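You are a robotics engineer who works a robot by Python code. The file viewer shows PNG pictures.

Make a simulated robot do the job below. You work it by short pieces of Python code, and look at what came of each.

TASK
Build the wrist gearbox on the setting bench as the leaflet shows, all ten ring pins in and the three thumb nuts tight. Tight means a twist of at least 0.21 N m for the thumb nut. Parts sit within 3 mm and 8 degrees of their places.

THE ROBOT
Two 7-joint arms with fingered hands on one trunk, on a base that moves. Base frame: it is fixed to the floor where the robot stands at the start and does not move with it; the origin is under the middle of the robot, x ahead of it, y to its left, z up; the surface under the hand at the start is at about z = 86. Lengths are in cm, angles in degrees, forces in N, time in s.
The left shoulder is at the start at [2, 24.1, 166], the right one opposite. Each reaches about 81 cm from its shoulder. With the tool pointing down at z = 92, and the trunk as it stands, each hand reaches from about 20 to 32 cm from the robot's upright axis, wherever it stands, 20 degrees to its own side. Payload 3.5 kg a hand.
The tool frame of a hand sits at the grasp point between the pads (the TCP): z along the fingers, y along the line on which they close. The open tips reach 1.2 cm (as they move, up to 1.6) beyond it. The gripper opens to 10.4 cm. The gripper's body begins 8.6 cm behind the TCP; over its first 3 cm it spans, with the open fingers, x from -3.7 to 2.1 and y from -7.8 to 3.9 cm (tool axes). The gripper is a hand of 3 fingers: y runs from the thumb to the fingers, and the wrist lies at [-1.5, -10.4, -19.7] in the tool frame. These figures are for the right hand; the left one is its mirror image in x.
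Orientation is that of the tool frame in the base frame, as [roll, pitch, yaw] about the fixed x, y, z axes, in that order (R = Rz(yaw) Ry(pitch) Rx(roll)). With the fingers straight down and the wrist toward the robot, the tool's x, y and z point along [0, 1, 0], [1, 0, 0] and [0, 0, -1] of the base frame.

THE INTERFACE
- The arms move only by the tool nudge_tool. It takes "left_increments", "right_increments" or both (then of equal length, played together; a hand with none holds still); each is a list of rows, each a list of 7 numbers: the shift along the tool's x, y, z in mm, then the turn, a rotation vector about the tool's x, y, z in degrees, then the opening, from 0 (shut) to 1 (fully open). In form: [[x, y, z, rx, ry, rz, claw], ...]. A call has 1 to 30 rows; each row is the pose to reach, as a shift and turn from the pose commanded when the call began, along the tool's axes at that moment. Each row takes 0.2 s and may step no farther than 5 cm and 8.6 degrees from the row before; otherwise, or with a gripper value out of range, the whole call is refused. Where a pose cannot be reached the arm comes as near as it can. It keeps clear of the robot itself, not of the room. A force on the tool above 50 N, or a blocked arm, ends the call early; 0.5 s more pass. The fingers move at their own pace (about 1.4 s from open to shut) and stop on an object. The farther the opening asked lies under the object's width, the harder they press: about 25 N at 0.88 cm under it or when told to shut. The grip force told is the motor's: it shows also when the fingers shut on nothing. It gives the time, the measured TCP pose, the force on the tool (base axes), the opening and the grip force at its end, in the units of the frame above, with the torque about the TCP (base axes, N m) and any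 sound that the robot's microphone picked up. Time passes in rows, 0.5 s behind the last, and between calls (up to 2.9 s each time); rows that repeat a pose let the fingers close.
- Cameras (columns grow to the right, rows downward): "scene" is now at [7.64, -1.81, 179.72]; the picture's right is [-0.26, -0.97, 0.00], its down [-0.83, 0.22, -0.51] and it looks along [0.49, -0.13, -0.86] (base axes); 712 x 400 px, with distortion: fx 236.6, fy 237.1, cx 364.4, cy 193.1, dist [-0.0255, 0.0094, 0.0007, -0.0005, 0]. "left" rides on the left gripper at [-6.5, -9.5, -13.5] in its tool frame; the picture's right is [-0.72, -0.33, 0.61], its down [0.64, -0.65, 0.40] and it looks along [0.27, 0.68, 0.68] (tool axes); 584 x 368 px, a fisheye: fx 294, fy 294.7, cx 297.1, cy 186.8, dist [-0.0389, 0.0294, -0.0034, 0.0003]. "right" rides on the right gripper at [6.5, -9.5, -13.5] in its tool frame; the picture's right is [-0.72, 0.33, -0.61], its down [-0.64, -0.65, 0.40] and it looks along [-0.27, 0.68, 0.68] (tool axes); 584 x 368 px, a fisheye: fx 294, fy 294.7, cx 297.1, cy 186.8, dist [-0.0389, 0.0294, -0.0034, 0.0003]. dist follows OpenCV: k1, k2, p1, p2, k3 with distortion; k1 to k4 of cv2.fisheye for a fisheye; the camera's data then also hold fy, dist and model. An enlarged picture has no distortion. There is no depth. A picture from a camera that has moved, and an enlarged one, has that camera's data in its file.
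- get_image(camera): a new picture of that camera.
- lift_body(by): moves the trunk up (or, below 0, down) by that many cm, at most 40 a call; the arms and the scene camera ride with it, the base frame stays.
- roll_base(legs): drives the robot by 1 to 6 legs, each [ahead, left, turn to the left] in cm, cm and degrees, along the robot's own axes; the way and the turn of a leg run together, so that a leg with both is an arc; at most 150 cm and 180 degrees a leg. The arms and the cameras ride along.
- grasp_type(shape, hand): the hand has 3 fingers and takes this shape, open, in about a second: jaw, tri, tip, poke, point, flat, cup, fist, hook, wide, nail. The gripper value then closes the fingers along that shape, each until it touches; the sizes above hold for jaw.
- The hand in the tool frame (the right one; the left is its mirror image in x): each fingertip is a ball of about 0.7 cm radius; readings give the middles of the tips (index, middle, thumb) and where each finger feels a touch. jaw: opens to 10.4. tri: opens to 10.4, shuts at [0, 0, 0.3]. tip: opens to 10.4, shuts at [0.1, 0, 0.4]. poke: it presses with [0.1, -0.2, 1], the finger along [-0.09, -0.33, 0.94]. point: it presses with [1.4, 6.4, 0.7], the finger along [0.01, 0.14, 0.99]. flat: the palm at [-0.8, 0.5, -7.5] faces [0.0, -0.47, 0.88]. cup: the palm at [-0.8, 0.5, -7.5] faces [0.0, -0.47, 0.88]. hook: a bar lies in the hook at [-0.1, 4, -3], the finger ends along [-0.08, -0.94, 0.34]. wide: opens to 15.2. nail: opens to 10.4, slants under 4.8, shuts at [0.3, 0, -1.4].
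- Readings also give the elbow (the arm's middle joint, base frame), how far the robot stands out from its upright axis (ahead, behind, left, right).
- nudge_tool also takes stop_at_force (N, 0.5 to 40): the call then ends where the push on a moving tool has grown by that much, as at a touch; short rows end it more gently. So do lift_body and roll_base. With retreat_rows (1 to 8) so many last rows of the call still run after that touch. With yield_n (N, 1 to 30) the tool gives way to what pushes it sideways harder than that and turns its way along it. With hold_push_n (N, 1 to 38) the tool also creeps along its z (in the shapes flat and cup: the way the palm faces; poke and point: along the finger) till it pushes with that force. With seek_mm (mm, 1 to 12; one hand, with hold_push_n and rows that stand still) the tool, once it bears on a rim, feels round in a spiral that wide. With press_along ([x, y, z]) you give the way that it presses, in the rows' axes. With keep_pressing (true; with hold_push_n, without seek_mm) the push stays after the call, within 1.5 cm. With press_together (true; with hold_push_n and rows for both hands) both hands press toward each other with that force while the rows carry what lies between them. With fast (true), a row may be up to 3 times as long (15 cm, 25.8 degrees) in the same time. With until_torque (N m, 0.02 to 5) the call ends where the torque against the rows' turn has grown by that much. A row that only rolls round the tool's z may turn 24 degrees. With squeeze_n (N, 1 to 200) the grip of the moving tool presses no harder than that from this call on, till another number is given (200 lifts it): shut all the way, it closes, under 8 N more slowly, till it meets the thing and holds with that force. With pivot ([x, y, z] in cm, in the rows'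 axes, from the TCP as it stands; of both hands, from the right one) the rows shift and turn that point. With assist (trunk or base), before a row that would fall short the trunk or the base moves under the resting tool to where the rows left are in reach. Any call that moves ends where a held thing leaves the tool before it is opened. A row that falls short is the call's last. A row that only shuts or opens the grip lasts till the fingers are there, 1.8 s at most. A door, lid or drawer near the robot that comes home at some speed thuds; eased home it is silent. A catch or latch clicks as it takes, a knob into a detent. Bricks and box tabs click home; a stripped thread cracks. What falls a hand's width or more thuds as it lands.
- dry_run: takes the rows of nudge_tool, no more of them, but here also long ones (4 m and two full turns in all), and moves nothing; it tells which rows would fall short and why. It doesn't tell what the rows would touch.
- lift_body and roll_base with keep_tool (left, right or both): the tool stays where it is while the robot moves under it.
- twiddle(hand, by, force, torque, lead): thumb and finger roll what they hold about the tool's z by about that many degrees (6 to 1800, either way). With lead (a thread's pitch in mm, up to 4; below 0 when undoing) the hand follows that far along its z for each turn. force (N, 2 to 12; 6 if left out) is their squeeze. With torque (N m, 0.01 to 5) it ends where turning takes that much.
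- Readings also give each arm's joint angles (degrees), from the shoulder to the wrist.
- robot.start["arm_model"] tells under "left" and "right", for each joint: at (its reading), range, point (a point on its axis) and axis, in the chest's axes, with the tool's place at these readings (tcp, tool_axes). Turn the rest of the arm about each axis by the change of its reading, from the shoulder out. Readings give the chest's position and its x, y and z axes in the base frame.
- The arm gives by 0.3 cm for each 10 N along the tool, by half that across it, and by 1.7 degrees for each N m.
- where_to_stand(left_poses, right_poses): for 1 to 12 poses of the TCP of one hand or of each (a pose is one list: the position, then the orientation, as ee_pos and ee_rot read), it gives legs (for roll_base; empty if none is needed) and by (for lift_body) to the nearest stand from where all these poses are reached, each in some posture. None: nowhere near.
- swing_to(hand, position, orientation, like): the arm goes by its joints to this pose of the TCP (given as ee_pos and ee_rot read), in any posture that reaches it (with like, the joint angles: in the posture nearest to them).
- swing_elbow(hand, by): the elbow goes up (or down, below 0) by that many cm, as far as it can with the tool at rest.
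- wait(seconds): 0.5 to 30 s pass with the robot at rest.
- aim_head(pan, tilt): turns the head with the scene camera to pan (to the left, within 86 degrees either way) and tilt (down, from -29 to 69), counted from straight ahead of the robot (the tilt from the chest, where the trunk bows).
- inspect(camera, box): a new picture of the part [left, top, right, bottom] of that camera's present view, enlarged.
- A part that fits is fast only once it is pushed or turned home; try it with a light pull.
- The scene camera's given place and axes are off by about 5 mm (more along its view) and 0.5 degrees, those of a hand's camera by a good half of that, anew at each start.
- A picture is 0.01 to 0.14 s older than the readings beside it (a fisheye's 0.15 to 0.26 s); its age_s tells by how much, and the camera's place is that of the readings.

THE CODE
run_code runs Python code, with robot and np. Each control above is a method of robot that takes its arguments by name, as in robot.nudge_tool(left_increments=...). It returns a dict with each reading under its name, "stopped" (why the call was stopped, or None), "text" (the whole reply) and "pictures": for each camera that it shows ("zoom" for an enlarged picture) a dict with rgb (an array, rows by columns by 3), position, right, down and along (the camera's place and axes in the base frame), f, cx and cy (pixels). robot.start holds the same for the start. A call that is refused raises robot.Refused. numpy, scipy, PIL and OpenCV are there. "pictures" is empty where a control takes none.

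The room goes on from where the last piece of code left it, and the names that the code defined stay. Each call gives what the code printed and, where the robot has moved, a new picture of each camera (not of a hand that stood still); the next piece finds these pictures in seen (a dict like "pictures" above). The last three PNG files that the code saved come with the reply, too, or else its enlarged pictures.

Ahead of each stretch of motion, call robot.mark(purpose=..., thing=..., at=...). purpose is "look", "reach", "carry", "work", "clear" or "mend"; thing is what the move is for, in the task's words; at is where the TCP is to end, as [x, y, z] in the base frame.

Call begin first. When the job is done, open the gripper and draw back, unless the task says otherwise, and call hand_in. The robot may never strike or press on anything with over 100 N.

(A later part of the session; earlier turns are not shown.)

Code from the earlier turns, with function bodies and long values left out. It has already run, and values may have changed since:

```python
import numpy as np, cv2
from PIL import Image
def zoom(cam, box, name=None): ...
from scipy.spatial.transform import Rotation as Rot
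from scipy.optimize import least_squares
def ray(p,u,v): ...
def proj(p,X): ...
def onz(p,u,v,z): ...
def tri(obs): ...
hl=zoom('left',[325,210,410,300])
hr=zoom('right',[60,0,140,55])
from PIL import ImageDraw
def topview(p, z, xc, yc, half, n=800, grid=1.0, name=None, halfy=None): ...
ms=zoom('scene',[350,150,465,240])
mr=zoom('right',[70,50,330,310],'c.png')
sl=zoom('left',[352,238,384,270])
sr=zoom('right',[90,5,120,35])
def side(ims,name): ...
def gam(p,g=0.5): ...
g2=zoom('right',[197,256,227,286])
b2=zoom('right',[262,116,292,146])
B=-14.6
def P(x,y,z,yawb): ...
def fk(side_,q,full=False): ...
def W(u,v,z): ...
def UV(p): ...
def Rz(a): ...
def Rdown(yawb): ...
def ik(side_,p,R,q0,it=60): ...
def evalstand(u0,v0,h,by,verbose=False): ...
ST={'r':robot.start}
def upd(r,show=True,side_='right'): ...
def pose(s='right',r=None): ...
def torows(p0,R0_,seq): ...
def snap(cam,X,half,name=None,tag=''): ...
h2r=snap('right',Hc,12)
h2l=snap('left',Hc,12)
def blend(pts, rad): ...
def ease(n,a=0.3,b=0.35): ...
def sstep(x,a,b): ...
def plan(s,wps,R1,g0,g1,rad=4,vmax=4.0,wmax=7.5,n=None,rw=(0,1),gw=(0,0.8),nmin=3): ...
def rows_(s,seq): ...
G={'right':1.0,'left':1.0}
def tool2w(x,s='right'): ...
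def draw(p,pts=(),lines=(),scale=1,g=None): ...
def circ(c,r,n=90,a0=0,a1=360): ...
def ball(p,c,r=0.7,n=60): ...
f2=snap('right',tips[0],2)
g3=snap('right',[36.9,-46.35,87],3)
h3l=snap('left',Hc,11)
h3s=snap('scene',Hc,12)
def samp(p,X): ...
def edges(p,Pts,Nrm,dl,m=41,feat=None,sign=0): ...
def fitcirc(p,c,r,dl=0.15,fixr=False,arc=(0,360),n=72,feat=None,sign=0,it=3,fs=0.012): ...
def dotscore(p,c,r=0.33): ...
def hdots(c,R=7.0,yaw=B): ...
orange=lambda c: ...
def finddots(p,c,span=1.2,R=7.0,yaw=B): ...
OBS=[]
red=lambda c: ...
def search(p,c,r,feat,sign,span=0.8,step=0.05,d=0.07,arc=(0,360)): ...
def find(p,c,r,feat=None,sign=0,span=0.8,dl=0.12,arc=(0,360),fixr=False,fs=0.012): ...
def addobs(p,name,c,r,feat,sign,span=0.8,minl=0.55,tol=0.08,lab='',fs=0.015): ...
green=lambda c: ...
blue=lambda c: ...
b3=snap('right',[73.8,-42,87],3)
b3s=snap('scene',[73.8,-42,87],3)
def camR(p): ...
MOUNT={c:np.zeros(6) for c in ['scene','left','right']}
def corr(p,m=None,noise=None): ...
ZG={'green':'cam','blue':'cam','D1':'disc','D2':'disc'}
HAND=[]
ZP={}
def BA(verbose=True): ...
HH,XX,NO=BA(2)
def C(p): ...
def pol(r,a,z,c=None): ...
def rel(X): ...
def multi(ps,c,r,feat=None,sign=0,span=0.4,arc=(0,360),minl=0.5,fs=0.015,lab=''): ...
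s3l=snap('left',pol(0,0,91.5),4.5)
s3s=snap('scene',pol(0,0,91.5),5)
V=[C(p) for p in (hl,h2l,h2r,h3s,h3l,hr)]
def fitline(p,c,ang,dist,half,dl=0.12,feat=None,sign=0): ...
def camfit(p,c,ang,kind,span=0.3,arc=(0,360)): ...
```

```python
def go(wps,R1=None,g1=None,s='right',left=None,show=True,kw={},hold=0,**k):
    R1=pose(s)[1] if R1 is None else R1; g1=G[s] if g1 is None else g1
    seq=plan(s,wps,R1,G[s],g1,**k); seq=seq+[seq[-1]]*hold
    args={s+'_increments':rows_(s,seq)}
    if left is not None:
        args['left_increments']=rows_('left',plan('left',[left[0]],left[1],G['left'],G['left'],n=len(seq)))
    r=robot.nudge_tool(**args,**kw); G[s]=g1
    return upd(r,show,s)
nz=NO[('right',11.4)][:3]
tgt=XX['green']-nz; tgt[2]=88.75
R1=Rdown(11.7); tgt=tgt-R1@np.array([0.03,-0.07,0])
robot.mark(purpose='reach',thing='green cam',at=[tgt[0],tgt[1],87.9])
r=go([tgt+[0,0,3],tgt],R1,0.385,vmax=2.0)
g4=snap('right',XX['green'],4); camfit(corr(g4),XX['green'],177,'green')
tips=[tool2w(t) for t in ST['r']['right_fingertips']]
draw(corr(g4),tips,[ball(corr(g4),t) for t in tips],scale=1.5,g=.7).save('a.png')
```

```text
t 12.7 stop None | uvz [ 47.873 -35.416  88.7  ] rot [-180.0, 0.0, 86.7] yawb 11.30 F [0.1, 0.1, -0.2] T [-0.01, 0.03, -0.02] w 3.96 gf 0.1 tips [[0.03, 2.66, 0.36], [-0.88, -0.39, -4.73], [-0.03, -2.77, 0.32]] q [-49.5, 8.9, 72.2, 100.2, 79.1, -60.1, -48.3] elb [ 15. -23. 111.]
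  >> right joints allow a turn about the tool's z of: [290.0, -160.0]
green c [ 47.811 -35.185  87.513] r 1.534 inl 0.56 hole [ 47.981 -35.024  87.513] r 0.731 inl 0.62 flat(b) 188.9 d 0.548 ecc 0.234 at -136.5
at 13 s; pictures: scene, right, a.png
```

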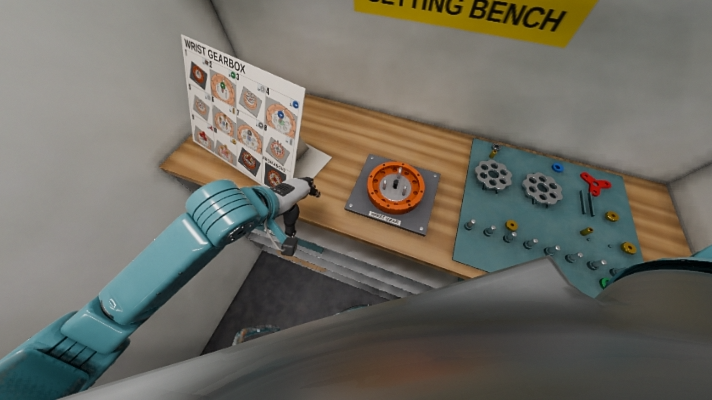

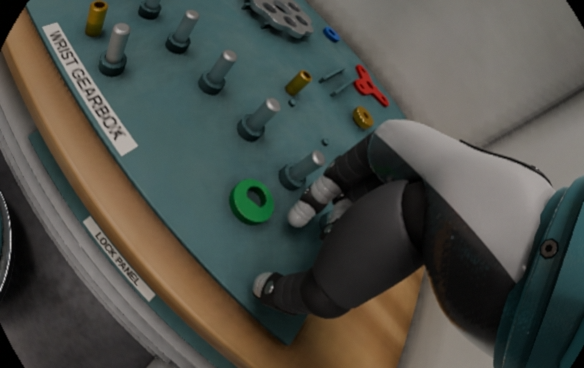

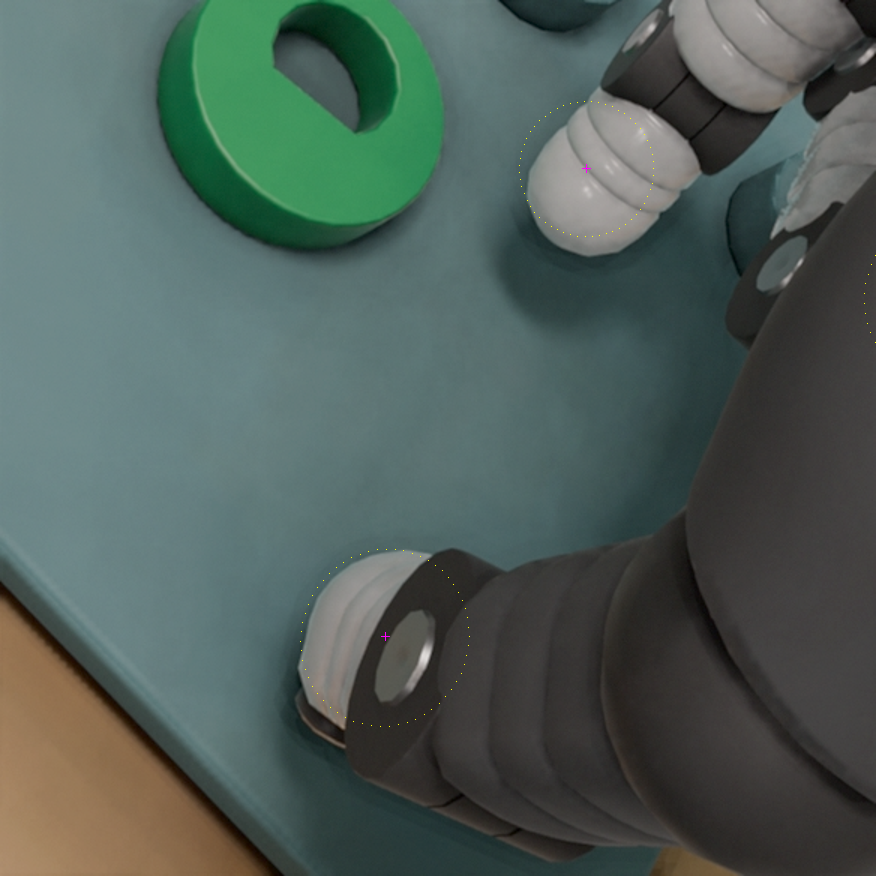

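```python
full=dict(robot.get_image(camera='right')['pictures']['right']); full['cam']='right'
print(UV(onz(corr(full),254,199,87.5)), full['position'], full['age_s'], seen['right']['age_s'])
X=onz(corr(full),254,199,87.5)
g5=snap('right',X,4); camfit(corr(g5),X,177,'green',span=0.8)
draw(corr(full),[XX['p%d'%i] for i in range(10)]+[XX['green']],scale=2).save('a.png')
Image.fromarray(g5['rgb']).save('b.png')
print(r['text'])
```

```text
[ 49.27  -32.328  87.5  ] [ 28.25 -39.35 102.12] 0.238 0.238
green c [ 49.261 -32.409  87.5  ] r 1.453 inl 0.99 hole [ 49.552 -32.35   87.5  ] r 0.731 inl 1.00 flat(b) 191.2 d 0.494 ecc 0.297 at 191.5
time: 12.7
left_ee_pos: [47.81, 27.31, 94.99]
left_ee_rot: [179.9, -0.2, 75.5]
left_ft_force: [0.0, -0.1, 0.9]
left_torque: [0.04, 0.03, 0.01]
left_width: 10.34
left_finger_force: 0.0
left_shape: jaw
left_fingertips: [[-0.58, 5.77, 0.31], [1.14, 5.92, 0.42], [-0.04, -5.84, 0.16]]
left_joint angles: [30.1, 28.4, -54.3, 126.3, 21.6, -81.9, 31.1]
left_elbow: [19.31, 49.76, 105.65]
right_ee_pos: [37.4, -46.34, 88.7]
right_ee_rot: [-180.0, 0.0, 86.7]
right_ft_force: [0.1, 0.1, -0.2]
right_torque: [-0.01, 0.03, -0.02]
right_width: 3.96
right_finger_force: 0.1
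right_shape: tip
right_fingertips: [[0.03, 2.66, 0.36], [-0.88, -0.39, -4.73], [-0.03, -2.77, 0.32]]
right_joint angles: [-49.5, 8.9, 72.2, 100.2, 79.1, -60.1, -48.3]
right_elbow: [8.74, -26.37, 111.44]
right joints allow a turn about the tool's z of: [290.0, -160.0]
trunk travel left (down, up): [-39.4, 36.0]
robot x, y, heading: [14.93, 9.56, 20.4]
stands out: [44.4, 26.3, 43.5, 64.0]
chest position: [17.1, 10.21, 129.91]
chest axes: [[0.9351, 0.3483, -0.0654], [-0.3491, 0.9371, 0.0], [0.0613, 0.0229, 0.9979]]
head pan, tilt: [-15.1, 59.3]
at 13 s; pictures: a.png, b.png
```

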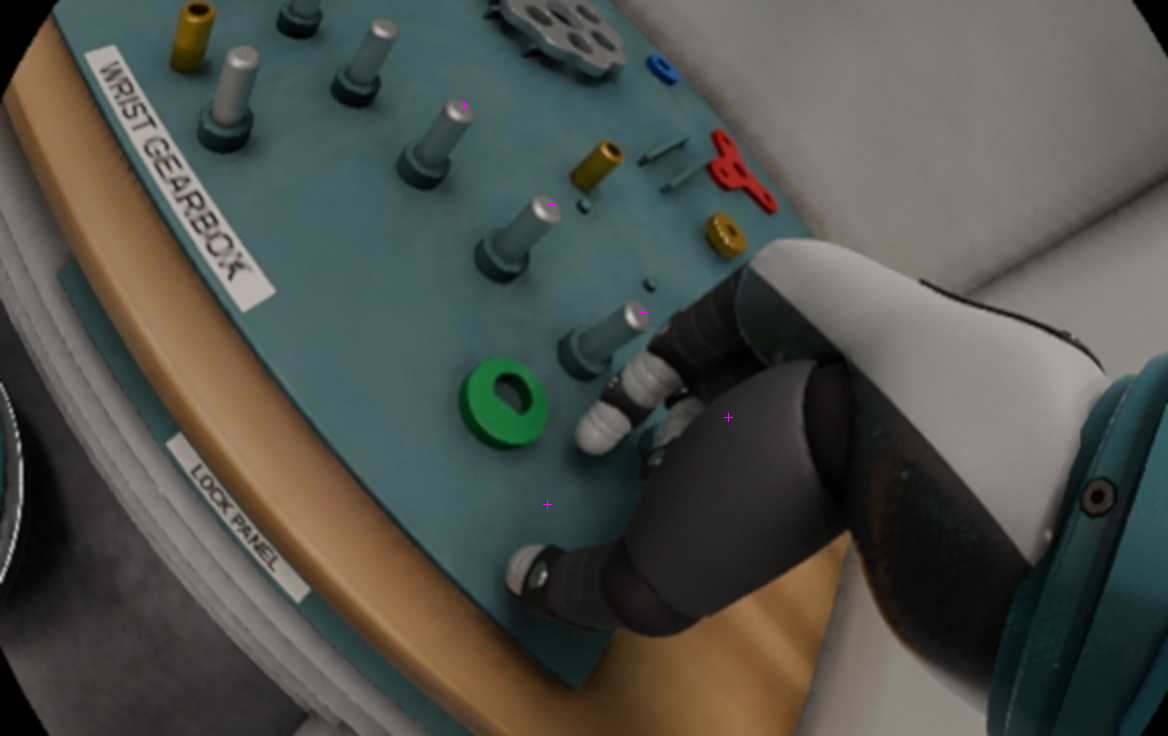

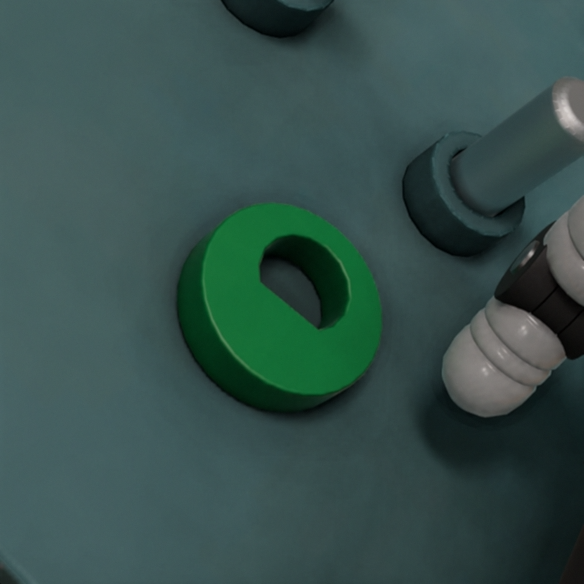

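```python
def planeview(p,o,ex,ey,hx,hy,n=700,grid=1.0,lab=True):
    s=n/(2*max(hx,hy)); Wd=int(2*hx*s); Hd=int(2*hy*s)
    a=-hx+(np.arange(Wd)+.5)/s; b=-hy+(np.arange(Hd)+.5)/s; A,Bq=np.meshgrid(a,b)
    uv=proj(p,o+A.reshape(-1,1)*ex+Bq.reshape(-1,1)*ey).astype(np.float32)
    I=Image.fromarray(cv2.remap(p['rgb'],uv[:,0].reshape(Hd,Wd),uv[:,1].reshape(Hd,Wd),cv2.INTER_CUBIC)); d=ImageDraw.Draw(I)
    if grid:
        for x in np.arange(-np.floor(hx/grid)*grid,hx,grid):
            u=(x+hx)*s-.5; d.text((u-5,2),f'{x:.3g}',fill=(255,255,0))
            for y in np.arange(-np.floor(hy/grid)*grid,hy,grid):
                v=(y+hy)*s-.5; d.line([(u-2,v),(u+2,v)],fill=(255,255,0)); d.line([(u,v-2),(u,v+2)],fill=(255,255,0)); d.text((2,v-5),f'{y:.3g}',fill=(255,255,0))
    return I
f4=snap('right',tool2w([0,1,-2]),6.5); p_,R_=pose()
q=gam(corr(f4),.6)
side([planeview(q,tool2w([0.85,0,0]),R_[:,1],R_[:,2],7,7,n=760),planeview(q,tool2w([-0.05,0,0]),R_[:,1],R_[:,2],7,7,n=760)],'a.png')
p=zoom('scene',[560,225,650,300],'b.png')
print(proj(corr(full),[XX['p%d'%i] for i in range(10)]))
```

```text
[[ 99.826 -84.397]
 [116.627 -67.814]
 [137.539 -47.159]
 [162.742 -21.309]
 [193.34   11.345]
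 [232.172  52.536]
 [275.453 101.767]
 [321.513 156.114]
 [364.189 208.632]
 [123.67   25.712]]
at 13 s; pictures: a.png, b.png
```

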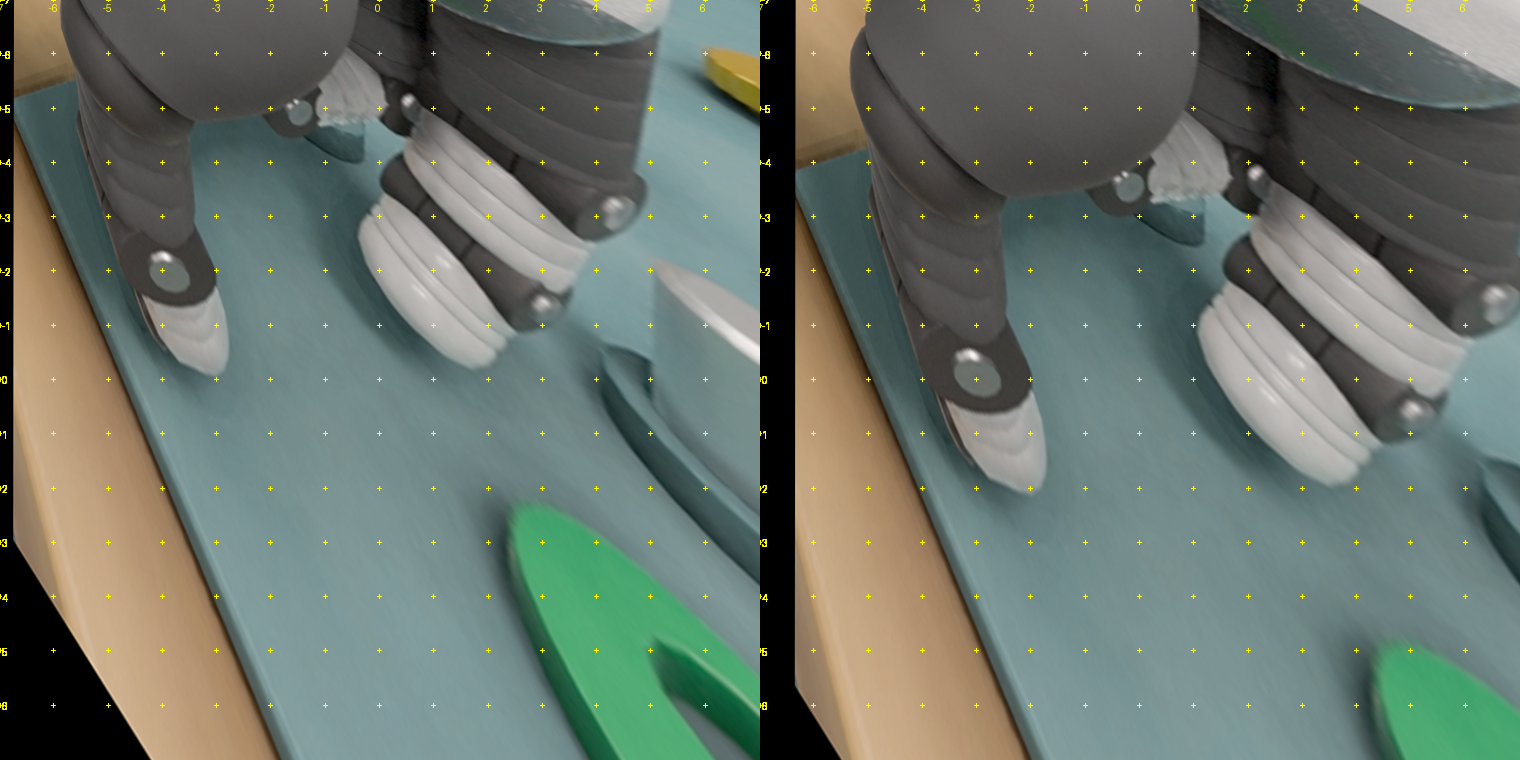

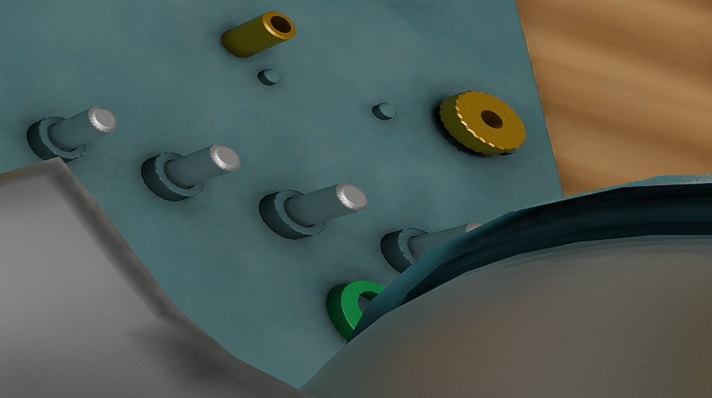

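```python
for k in ['p4','p5','p6','p7','p9']:
    p=snap('right',XX[k],1.6); 
    f=find(corr(p),XX[k],0.59,red,-1,0.5)
    print(k,UV(f['c']),f['r'],f['inl'])
    if f['inl']>0.7: OBS.append((p,k,*proj(corr(p),f['c'])[0]))
f=find(corr(g5),X,1.46,green,-1,0.3); OBS.append((g5,'green2',*proj(corr(g5),f['c'])[0])); ZG['green2']='cam'
b4=snap('right',XX['blue'],3); f=find(corr(b4),XX['blue'],1.48,blue,-1,1.2); print(UV(f['c']),f['r'],f['inl'])
if f['inl']>0.7: OBS.append((b4,'blue',*proj(corr(b4),f['c'])[0]))
OBS=[o for o in OBS if not(o[1][0]=='p' and o[0] in (mr,ms) if False else (o[1][0]=='p' and (o[0] is mr or o[0] is ms)))]
OBS=[o for o in OBS if o[1] not in ('p0',)]
HAND.clear()
HH,XX,NO=BA(2)
for p,n in ((g2,'green'),(g3,'green'),(g5,'green2')): f=find(C(p),XX[n],1.48,green,-1,0.2); print(f['r'],UV(f['c']))
f5=snap('right',tool2w([0,2.7,0.35]),2); f6=snap('right',tool2w([0,-2.77,0.32]),2)
tp=[tool2w([0,2.66,0.38]),tool2w([0,-2.77,0.31])]
side([draw(corr(f),tp,[ball(corr(f),t) for t in tp],g=.7) for f in (f5,f6)],'a.png')
```

```text
p4 [ 53.581 -18.98   90.195] 0.585513919708944 0.8333333333333334
p5 [ 53.582 -23.705  90.195] 0.583086774889417 0.7777777777777778
p6 [ 53.589 -28.436  90.195] 0.5829485398271742 0.75
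p7 [ 53.596 -33.173  90.195] 0.5841067813942729 0.75
p9 [ 47.432 -18.98   90.195] 0.5843556687974945 0.8333333333333334
[ 81.337 -22.24   87.513] 1.4873153453230286 0.6111111111111112
rms 0.3271309303720359
scene [ 0.442 -0.255  0.638  0.325 -0.236 -0.3  ] [0.153 0.181 0.184 0.089 0.088 0.111]
left [ 0.207 -0.095 -0.535 -0.011 -0.13   0.105] [0.155 0.15  0.159 0.102 0.107 0.103]
right [ 0.24  -0.083  0.492 -0.022  0.05   0.235] [0.164 0.171 0.168 0.11  0.091 0.101]
housing [57.721 21.542 90.448] [-14.502   6.959] [0.136 0.146 0.197 0.117 0.012]
('left', 0) [-0.041 -0.098 -0.014 -0.057  0.033 -0.022]
('left', 2.1) [ 0.025  0.077 -0.     0.062 -0.017  0.019]
('left', 11.4) [-0.03   0.019  0.033  0.016 -0.002  0.003]
('right', 0) [ 0.001  0.027 -0.028  0.064  0.03  -0.005]
('right', 2.1) [ 0.08   0.02  -0.098 -0.069 -0.012 -0.027]
('right', 11.4) [-0.1   -0.019  0.034  0.011 -0.017  0.024]
('right', 12.7) [ 0.047 -0.014  0.082 -0.001 -0.033 -0.006]
('scene', 0) [ 0.018  0.018  0.028  0.016 -0.013 -0.002]
('scene', 2.1) [-0.001 -0.004  0.001 -0.005  0.006 -0.02 ]
('scene', 11.4) [ 0.002 -0.027 -0.037 -0.013 -0.005  0.029]
D1 [72.123 -3.561 88.41 ]
D2 [ 72.138 -16.891  88.41 ]
blue [ 82.37  -22.034  87.509]
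green [ 47.734 -35.503  87.509]
green2 [ 49.557 -32.463  87.509]
p1 [54.079 -4.089 90.177]
p3 [ 54.089 -13.845  90.177]
p4 [ 54.025 -18.782  90.177]
p5 [ 54.092 -23.571  90.177]
p6 [ 54.033 -28.42   90.177]
p7 [ 54.079 -33.267  90.177]
p8 [ 54.114 -38.136  90.177]
p9 [ 47.769 -18.764  90.177]
1.4822944681115862 [ 47.729 -35.508  87.509]
1.4788317059453997 [ 47.737 -35.5    87.509]
1.4731375686002424 [ 49.557 -32.462  87.509]
at 13 s; pictures: a.png
```

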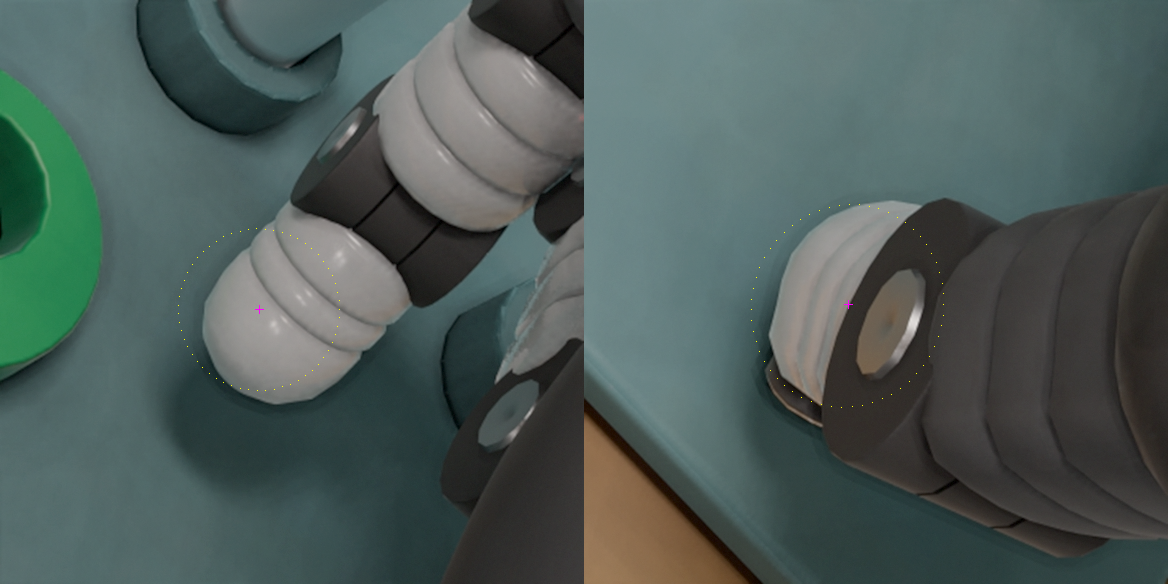

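```python
HAND[:]=[(f5,np.array([0,2.66,0.38]),283,323,0.07),(f6,np.array([0,-2.77,0.31]),284,303,0.1)]
HH,XX,NO=BA(1); print(UV(XX['green2']),NO[('right',12.7)])
nz=NO[('right',12.7)][:3]
tgt=XX['green2']-nz; tgt[2]=88.75; R1=Rdown(14); tgt=tgt-R1@np.array([0,-0.05,0])
p0_=pose()[0]
robot.mark(purpose='mend',thing='green cam',at=[tgt[0],tgt[1],87.9])
r=go([np.r_[p0_[:2],91.6],np.r_[tgt[:2],91.6],tgt],R1,0.375,vmax=1.3,rad=1.0,kw=dict(stop_at_force=4))
g6=snap('right',XX['green2'],4); camfit(corr(g6),XX['green2'],177,'green',span=0.6)
tips=[tool2w(t) for t in ST['r']['right_fingertips']]
draw(corr(g6),tips,[ball(corr(g6),t) for t in tips],scale=1.5,g=.7).save('a.png')
```

```text
rms 0.33316188345327596
scene [ 0.332 -0.187  0.712  0.327 -0.244 -0.307] [0.124 0.141 0.156 0.089 0.082 0.095]
left [ 0.191  0.022 -0.489 -0.011 -0.156  0.102] [0.121 0.112 0.141 0.101 0.098 0.088]
right [ 0.076 -0.148  0.49  -0.005  0.051  0.231] [0.061 0.07  0.156 0.105 0.088 0.087]
housing [57.639 21.648 90.416] [-14.492   6.953] [0.111 0.086 0.159 0.097 0.011]
[ 49.491 -32.304  87.477] [ 0.047 -0.016  0.086 -0.001 -0.034 -0.006]
t 16.7 stop None | uvz [ 49.526 -32.361  88.6  ] rot [-180.0, 0.2, 89.3] yawb 13.90 F [0.1, 0.6, 0.1] T [0.02, 0.01, 0.02] w 3.96 gf 0.0 tips [[0.03, 2.66, 0.36], [-0.88, -0.39, -4.73], [0.0, -2.74, 0.31]] q [-48.9, 8.8, 69.0, 105.4, 75.5, -59.6, -44.2] elb [ 15. -23. 111.]
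  >> right joints allow a turn about the tool's z of: [60.0, -170.0]
green c [ 49.922 -32.731  87.477] r 1.449 inl 0.53 hole [ 50.087 -32.819  87.477] r 0.816 inl 0.58 flat(b) 193.0 d 0.544 ecc 0.187 at 152.2
at 17 s; pictures: scene, right, a.png
```

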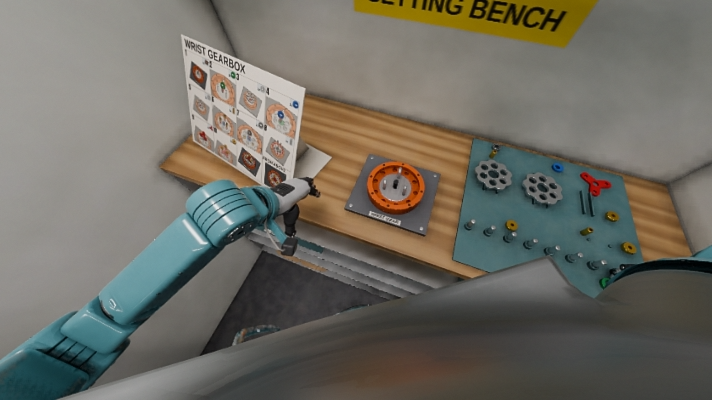

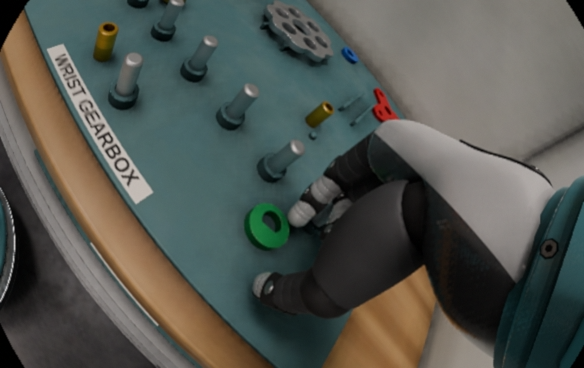

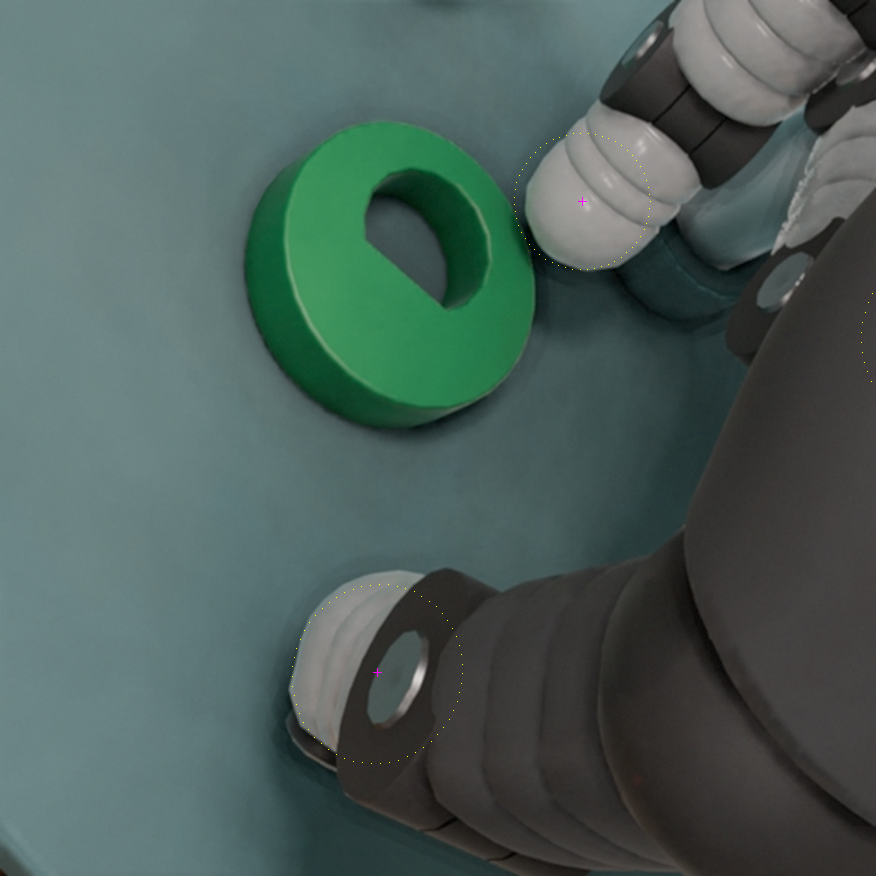

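```python
X=onz(corr(g6),410/1.5,265/1.5,87.48); print(UV(X))
c_,h_,a_=camfit(corr(g6),X,177,'green',span=0.4)
for k in ['p4','p5','p6','p9']:
    p=snap('right',XX[k],1.6); 
    f=find(corr(p),XX[k],0.59,red,-1,0.8)
    print(k,UV(f['c']),UV(XX[k]),f['r'],f['inl'])
p=zoom('scene',[560,225,650,300],'b.png')
print({k:v for k,v in g6.items() if k not in('rgb','_f')})
full=dict(robot.get_image(camera='right')['pictures']['right']); full['cam']='right'
print(proj(corr(full),[X,XX['green2']]), proj(corr(g6),[X,XX['green2']]))
```

```text
[ 50.455 -30.995  87.48 ]
green c [ 50.537 -30.992  87.48 ] r 1.480 inl 0.99 hole [ 50.827 -30.93   87.48 ] r 0.744 inl 1.00 flat(b) 191.4 d 0.498 ecc 0.296 at 192.1
p4 [ 54.237 -18.563  90.132] [ 53.956 -18.646  90.132] 0.600675586269581 0.8194444444444444
p5 [ 54.233 -23.428  90.132] [ 54.025 -23.427  90.132] 0.5987326673681981 0.7777777777777778
p6 [ 54.238 -28.296  90.132] [ 53.965 -28.268  90.132] 0.6018691033824016 0.7916666666666666
p9 [ 47.913 -18.565  90.132] [ 47.708 -18.629  90.132] 0.5995704197176345 0.9444444444444444
{'position': array([ 30.36, -37.22, 102.08]), 'right': array([ 0.317, -0.722,  0.615]), 'down': array([-0.662, -0.633, -0.402]), 'along': array([ 0.679, -0.28 , -0.678]), 'f': 1225.1, 'cx': 389.2, 'cy': 11.8, 'age_s': 0.226, 'cam': 'right', 'tag': '', 'tcp': (array([ 39.77, -43.8 ,  88.6 ]), array([[ 0.012,  1.   , -0.   ],
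       [ 1.   , -0.012, -0.003],
       [-0.003, -0.   , -1.   ]])), 't': 16.7}
[[269.569 226.067]
 [274.574 251.248]] [[273.333 176.667]
 [293.418 285.19 ]]
at 17 s; pictures: b.png
```

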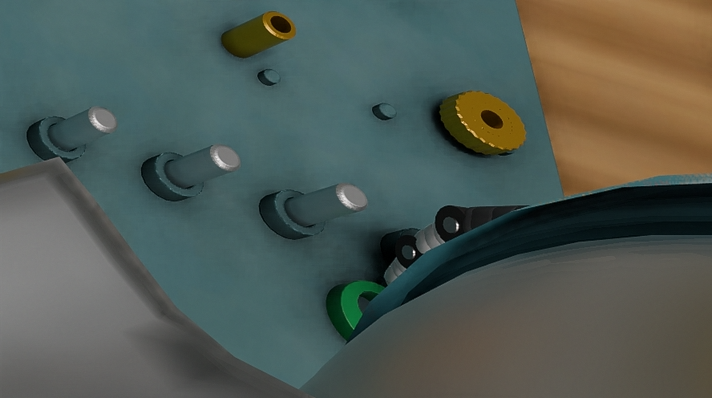

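```python
q=corr(g6); az=np.degrees(np.arctan2(*(q['position']-c_)[[1,0]]))
for th in (0.7,0.75,0.8,0.85,0.9):
    f=fitcirc(q,c_-[0,0,th],1.48,dl=0.1,fixr=True,arc=(az-65,az+65),feat=green,sign=-1); print(th,f['c']-c_,f['inl'])
```

```text
0.7 [-0.008  0.001 -0.7  ] 1.0
0.75 [ 0.021 -0.015 -0.75 ] 1.0
0.8 [ 0.049 -0.03  -0.8  ] 1.0
0.85 [ 0.078 -0.045 -0.85 ] 1.0
0.9 [ 0.107 -0.06  -0.9  ] 1.0
at 17 s; pictures: none, as the robot has not moved
```

```python
def descend_rows(p,R,z1,step,g):
    n=int(np.ceil((p[2]-z1)/step)); return [(np.r_[p[:2],p[2]-(p[2]-z1)*(i+1)/n],R,g) for i in range(n)]
R1=Rdown(14); tgt=c_.copy(); tgt[2]=88.15; tgt=tgt-R1@np.array([0.0,-0.04,0])
robot.mark(purpose='reach',thing='green cam',at=[tgt[0],tgt[1],87.85])
seq=plan('right',[np.r_[tgt[:2],88.7],tgt],R1,G['right'],G['right'],vmax=0.5,rad=0.3)
seq+=descend_rows(tgt,R1,87.5,0.06,G['right'])
print(len(seq))
r=upd(robot.nudge_tool(right_increments=rows_('right',seq),stop_at_force=2))
g7=snap('right',c_,4); c7,h7,a7=camfit(corr(g7),c_,177,'green',span=0.6)
def intool(X,r=None):
    p,R=pose('right',r); return R.T@(np.array(X)-p)
print('in tool',intool(c7))
tips=[tool2w(t) for t in ST['r']['right_fingertips']]
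draw(corr(g7),tips,[ball(corr(g7),t) for t in tips],scale=1.5,g=.7).save('a.png')
```

```text
18
t 19.9 stop stopped in row 14 (right hand): the force on the tool changed by as much as was asked; the commanded pose now lies on the row's line, as far along as the tool got | uvz [ 50.428 -30.824  88.18 ] rot [-179.9, 0.1, 89.6] yawb 14.20 F [0.7, 0.4, 0.3] T [0.03, -0.02, 0.01] w 3.9 gf 0.0 tips [[0.03, 2.66, 0.36], [-0.88, -0.39, -4.73], [0.0, -2.74, 0.31]] q [-47.5, 9.2, 66.8, 106.6, 72.7, -58.8, -41.9] elb [ 16. -23. 111.]
  >> right_touch: [[0.32, 2.92, 1.19], -, -]
  >> right joints allow a turn about the tool's z of: [60.0, -170.0]
  >> stopped in row 14 (right hand): the force on the tool changed by as much as was asked; the commanded pose now lies on the row's line, as far along as the tool got
green c [ 50.462 -30.891  87.48 ] r 1.497 inl 0.99 hole [ 50.754 -30.831  87.48 ] r 0.752 inl 1.00 flat(b) 191.4 d 0.501 ecc 0.299 at 191.6
in tool [-0.072  0.017  0.7  ]
at 20 s; pictures: scene, right, a.png
```

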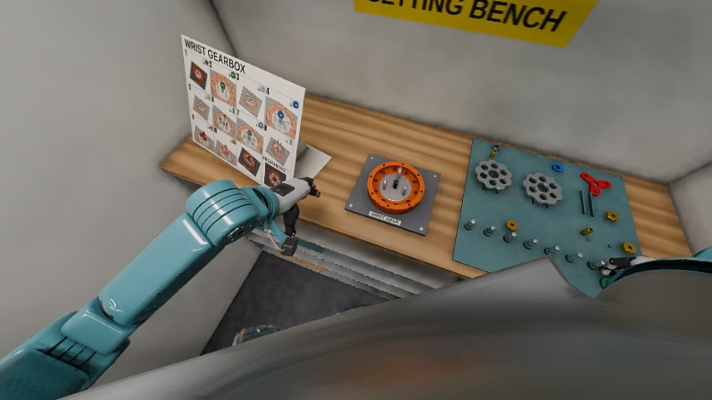

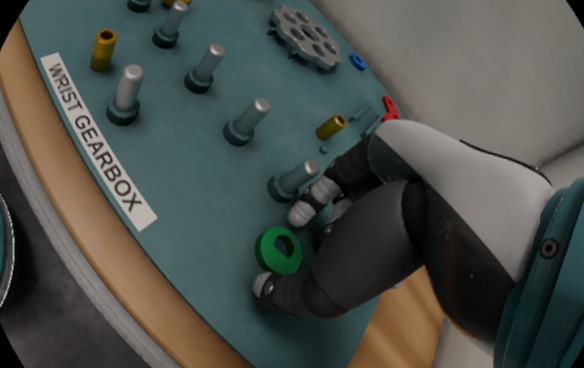

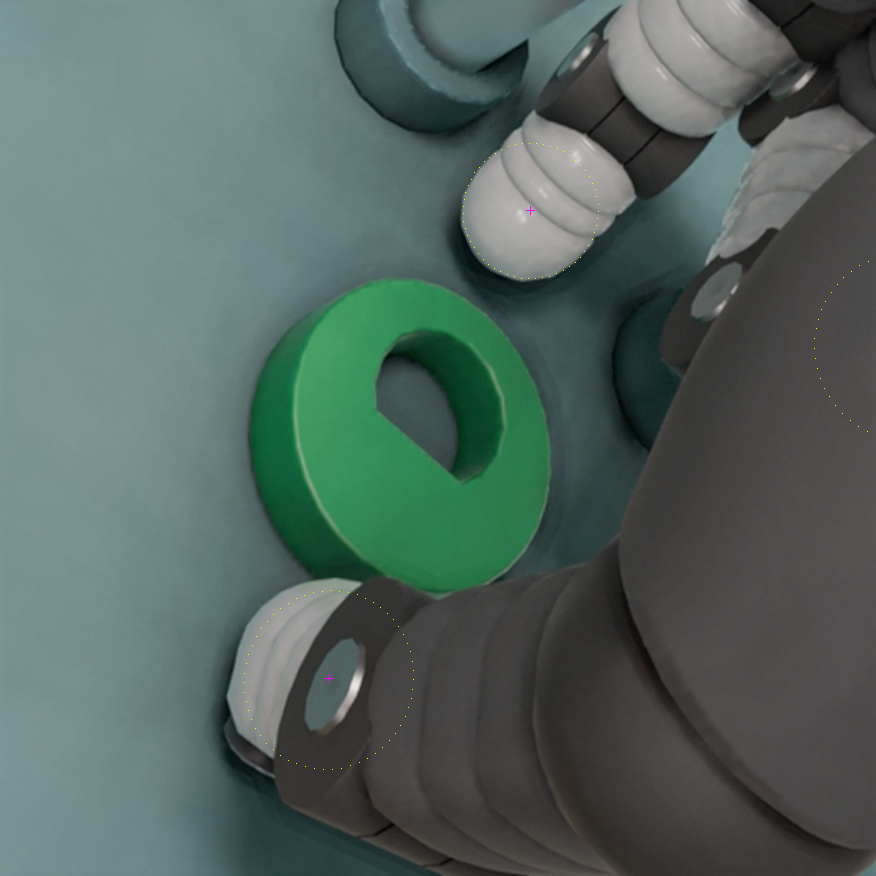

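```python
robot.mark(purpose='reach',thing='green cam',at=[c7[0],c7[1],87.5])
p0_=pose()[0]
go([p0_+[0,0,0.7]],vmax=0.6,nmin=2,show=False)
r=upd(robot.grasp_type(shape='nail',hand='right')); G['right']=1.0
r=upd(robot.nudge_tool(right_increments=[[0,0,0,0,0,0,0.375]])); G['right']=0.375
g8=snap('right',tool2w([0,0.5,-0.5]),5); c8,h8,a8=camfit(corr(g8),c7,177,'green',span=0.4); print(intool(c8))
tips=[tool2w(t) for t in ST['r']['right_fingertips']]
draw(corr(g8),tips,[ball(corr(g8),t) for t in tips],scale=1.5,g=.7).save('a.png')
p=zoom('scene',[585,250,635,295],'b.png')
```

```text
t 21.7 stop None | uvz [ 50.321 -30.81   88.55 ] rot [-179.9, 0.1, 89.6] yawb 14.20 F [0.0, -0.1, -0.1] T [-0.01, 0.01, -0.02] w 9.8 gf 0.1 tips [[-0.04, 5.8, 0.23], [-0.88, -0.39, -4.73], [-0.02, -5.89, 0.14]] q [-48.1, 9.2, 67.5, 107.5, 73.1, -59.3, -41.3] elb [ 15. -23. 111.]
t 23.7 stop None | uvz [ 50.321 -30.81   88.55 ] rot [-179.9, 0.1, 89.6] yawb 14.20 F [-0.1, 0.1, 0.2] T [0.01, -0.03, 0.0] w 3.95 gf 0.0 tips [[0.04, 2.67, -1.35], [-0.88, -0.39, -4.73], [0.2, -2.76, -1.48]] q [-48.1, 9.2, 67.5, 107.5, 73.1, -59.3, -41.3] elb [ 15. -23. 111.]
  >> left_mean force: [0.07, -0.02, 0.06]
  >> right_mean force: [-0.17, 0.06, 0.05]
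  >> right joints allow a turn about the tool's z of: [60.0, -170.0]
green c [ 50.7   -31.023  87.48 ] r 1.503 inl 0.88 hole [ 50.994 -30.962  87.48 ] r 0.754 inl 1.00 flat(b) 191.3 d 0.501 ecc 0.301 at 191.8
[-0.297  0.317  1.07 ]
at 24 s; pictures: scene, right, a.png, b.png
```

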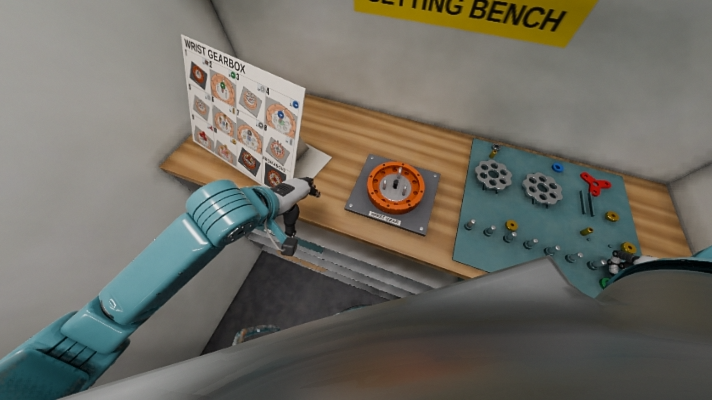

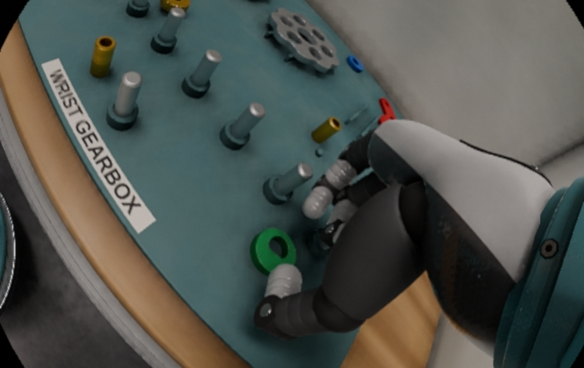

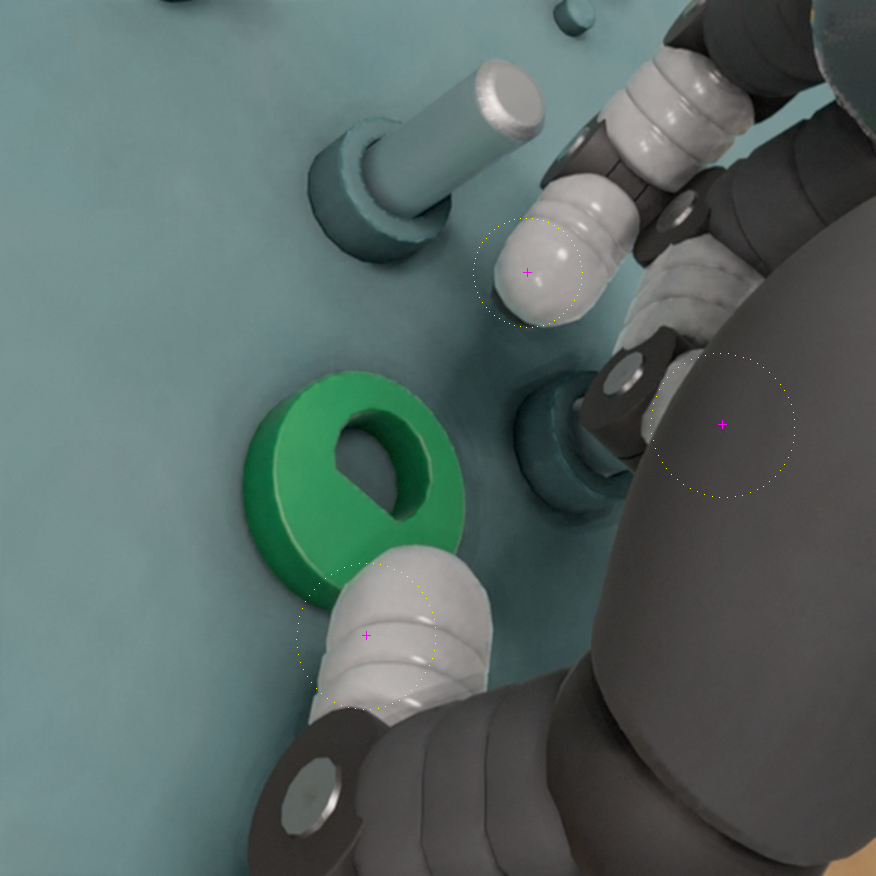

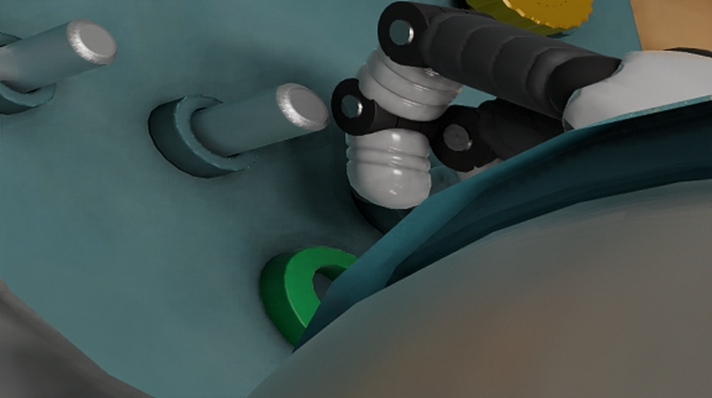

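```python
p['cam']='scene'; p['t']=23.7; sc=corr(p); hc=corr(g8)
for nm,a,b in [('iPIP',(400,33),(688,10)),('iDIP',(351,105),(578,143)),('mPIP',(455,138),(684,210))]:
    X,res=tri([(sc,*a),(hc,b[0]/1.5,b[1]/1.5)]); print(nm,intool(X),res)
def onx(q,u,v,x):
    p_,R_=pose(); o=R_.T@(q['position']-p_); d=R_.T@ray(q,u,v); return o+d*(x-o[0])/d[0]
for nm,b,xs in [('iPIP',(688,10),(.7,.85,1)),('iDIP',(578,143),(.6,.75,.9)),('mPIP',(684,210),(-.4,-.2,0)),('mDIP',(625,373),(-.4,-.2,0)),('tIP',(311,797),(.9,1.1,1.3)),('itip',(540,275),(-.1,0,.1)),('ttip',(411,620),(-.1,0,.1,.2))]:
    print(nm,[onx(hc,b[0]/1.5,b[1]/1.5,x) for x in xs])
f7=snap('right',tool2w([0,-1,-3]),7); Image.fromarray(gam(f7,.6)['rgb']).resize((1000,1000),Image.BICUBIC).save('a.png')
print([intool(XX[k]+[0,0,0.15]) for k in ('p6','p7')])
f8=snap('left',tool2w([0,0,-2]),8) 
```

```text
iPIP [ 0.753  5.469 -4.027] [0.02 0.02]
iDIP [ 0.55   4.302 -2.011] [0.13 0.13]
mPIP [-0.515  3.303 -3.193] [0.18 0.18]
iPIP [array([ 0.7  ,  5.582, -3.971]), array([ 0.85 ,  5.184, -4.231]), array([ 1.   ,  4.786, -4.49 ])]
iDIP [array([ 0.6  ,  4.059, -2.351]), array([ 0.75 ,  3.709, -2.649]), array([ 0.9  ,  3.359, -2.947])]
mPIP [array([-0.4  ,  2.948, -3.655]), array([-0.2  ,  2.586, -3.953]), array([ 0.   ,  2.224, -4.25 ])]
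mDIP [array([-0.4  ,  0.394, -3.541]), array([-0.2  ,  0.111, -3.842]), array([ 0.   , -0.173, -4.143])]
tIP [array([ 0.9  , -5.008, -3.104]), array([ 1.1  , -5.157, -3.496]), array([ 1.3  , -5.306, -3.888])]
itip [array([-0.1  ,  2.707, -1.428]), array([ 0.   ,  2.521, -1.62 ]), array([ 0.1  ,  2.336, -1.811])]
ttip [array([-0.1  , -2.44 , -1.683]), array([ 0.   , -2.543, -1.871]), array([ 0.1  , -2.647, -2.058]), array([ 0.2  , -2.751, -2.245])]
[array([ 1.568,  4.153, -1.742]), array([-3.138,  3.013, -1.732])]
Traceback (most recent call last):
  File "code35", line 11, in <module>
    f8=snap('left',tool2w([0,0,-2]),8)
  File "code14", line 8, in snap
    p=dict(zoom(cam,np.round(box),name)); p['cam']=cam; p['tag']=tag
           ~~~~^^^^^^^^^^^^^^^^^^^^^^^^
  File "code2", line 2, in zoom
    r=robot.inspect(camera=cam, box=[int(x) for x in box])
Refused: -75 is not a number from 0 to 368
at 24 s; pictures: a.png
```

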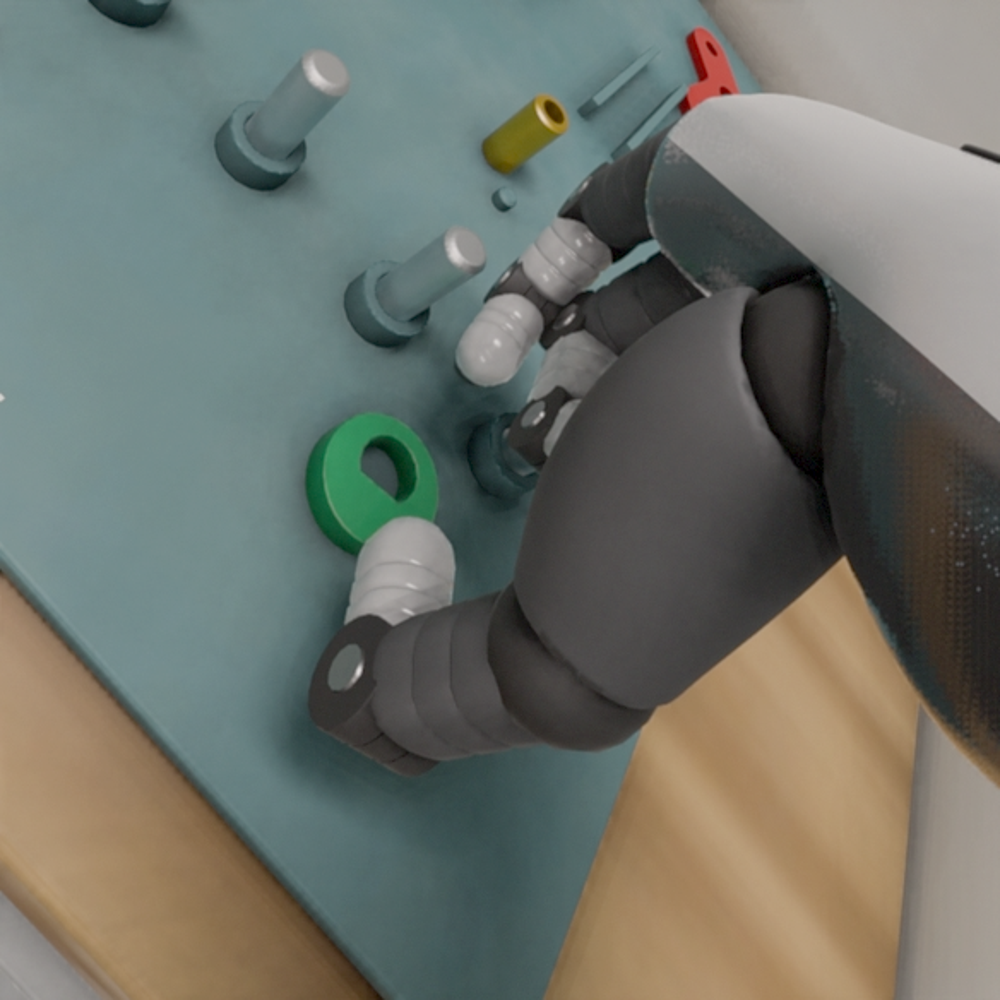

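```python
def byradius(q,c,r,r0):
    return q['position']+(np.array(c)-q['position'])*r0/r
def camtool(q,c0,ang,kind,span=0.4,arc=(0,360)):
    ft=green if kind=='green' else blue
    c=np.array(c0,float)
    for it in range(2):
        f=find(q,c,1.48,ft,-1,span if it==0 else 0.1,arc=arc); c=byradius(q,f['c'],f['r'],1.48)
    return camfit(q,c,ang,kind,span=0.08,arc=arc)
c8,h8,a8=camtool(corr(g8),c8,177,'green'); print(intool(c8))
R1=Rdown(14); tgt=c8-R1@np.array([0.05,-0.03,0]); tgt[2]=c8[2]-0.7-0.6+0.55
robot.mark(purpose='reach',thing='green cam',at=[tgt[0],tgt[1],tgt[2]-0.55])
seq=plan('right',[np.r_[tgt[:2],tgt[2]+1.0],tgt],R1,G['right'],G['right'],vmax=0.5,rad=0.3)
seq+=descend_rows(tgt,R1,tgt[2]-0.9,0.08,G['right'])
r=upd(robot.nudge_tool(right_increments=rows_('right',seq),stop_at_force=2))
g9=snap('right',tool2w([0,0,-1.3]),4); c9,h9,a9=camtool(corr(g9),c8,177,'green'); print(intool(c9))
draw(corr(g9),scale=1.5,g=.7).save('a.png')
```

```text
green c [ 50.537 -30.961  87.704] r 1.480 inl 0.88 hole [ 50.827 -30.9    87.704] r 0.742 inl 1.00 flat(b) 191.3 d 0.494 ecc 0.296 at 191.8
[-0.197  0.174  0.846]
t 27.5 stop None | uvz [ 50.764 -31.16   86.26 ] rot [179.8, -0.2, 89.3] yawb 13.90 F [0.3, 0.9, -0.3] T [0.01, 0.03, 0.03] w 3.99 gf 0.0 tips [[0.04, 2.67, -1.35], [-0.88, -0.39, -4.73], [0.2, -2.76, -1.48]] q [-45.8, 9.6, 65.5, 102.8, 73.0, -57.2, -44.4] elb [ 16. -23. 110.]
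  >> right joints allow a turn about the tool's z of: [50.0, -170.0]
green c [ 50.484 -30.925  87.582] r 1.480 inl 0.96 hole [ 50.775 -30.858  87.582] r 0.742 inl 1.00 flat(b) 191.5 d 0.495 ecc 0.299 at 192.9
[ 0.3   -0.21  -1.322]
at 28 s; pictures: scene, right, a.png
```

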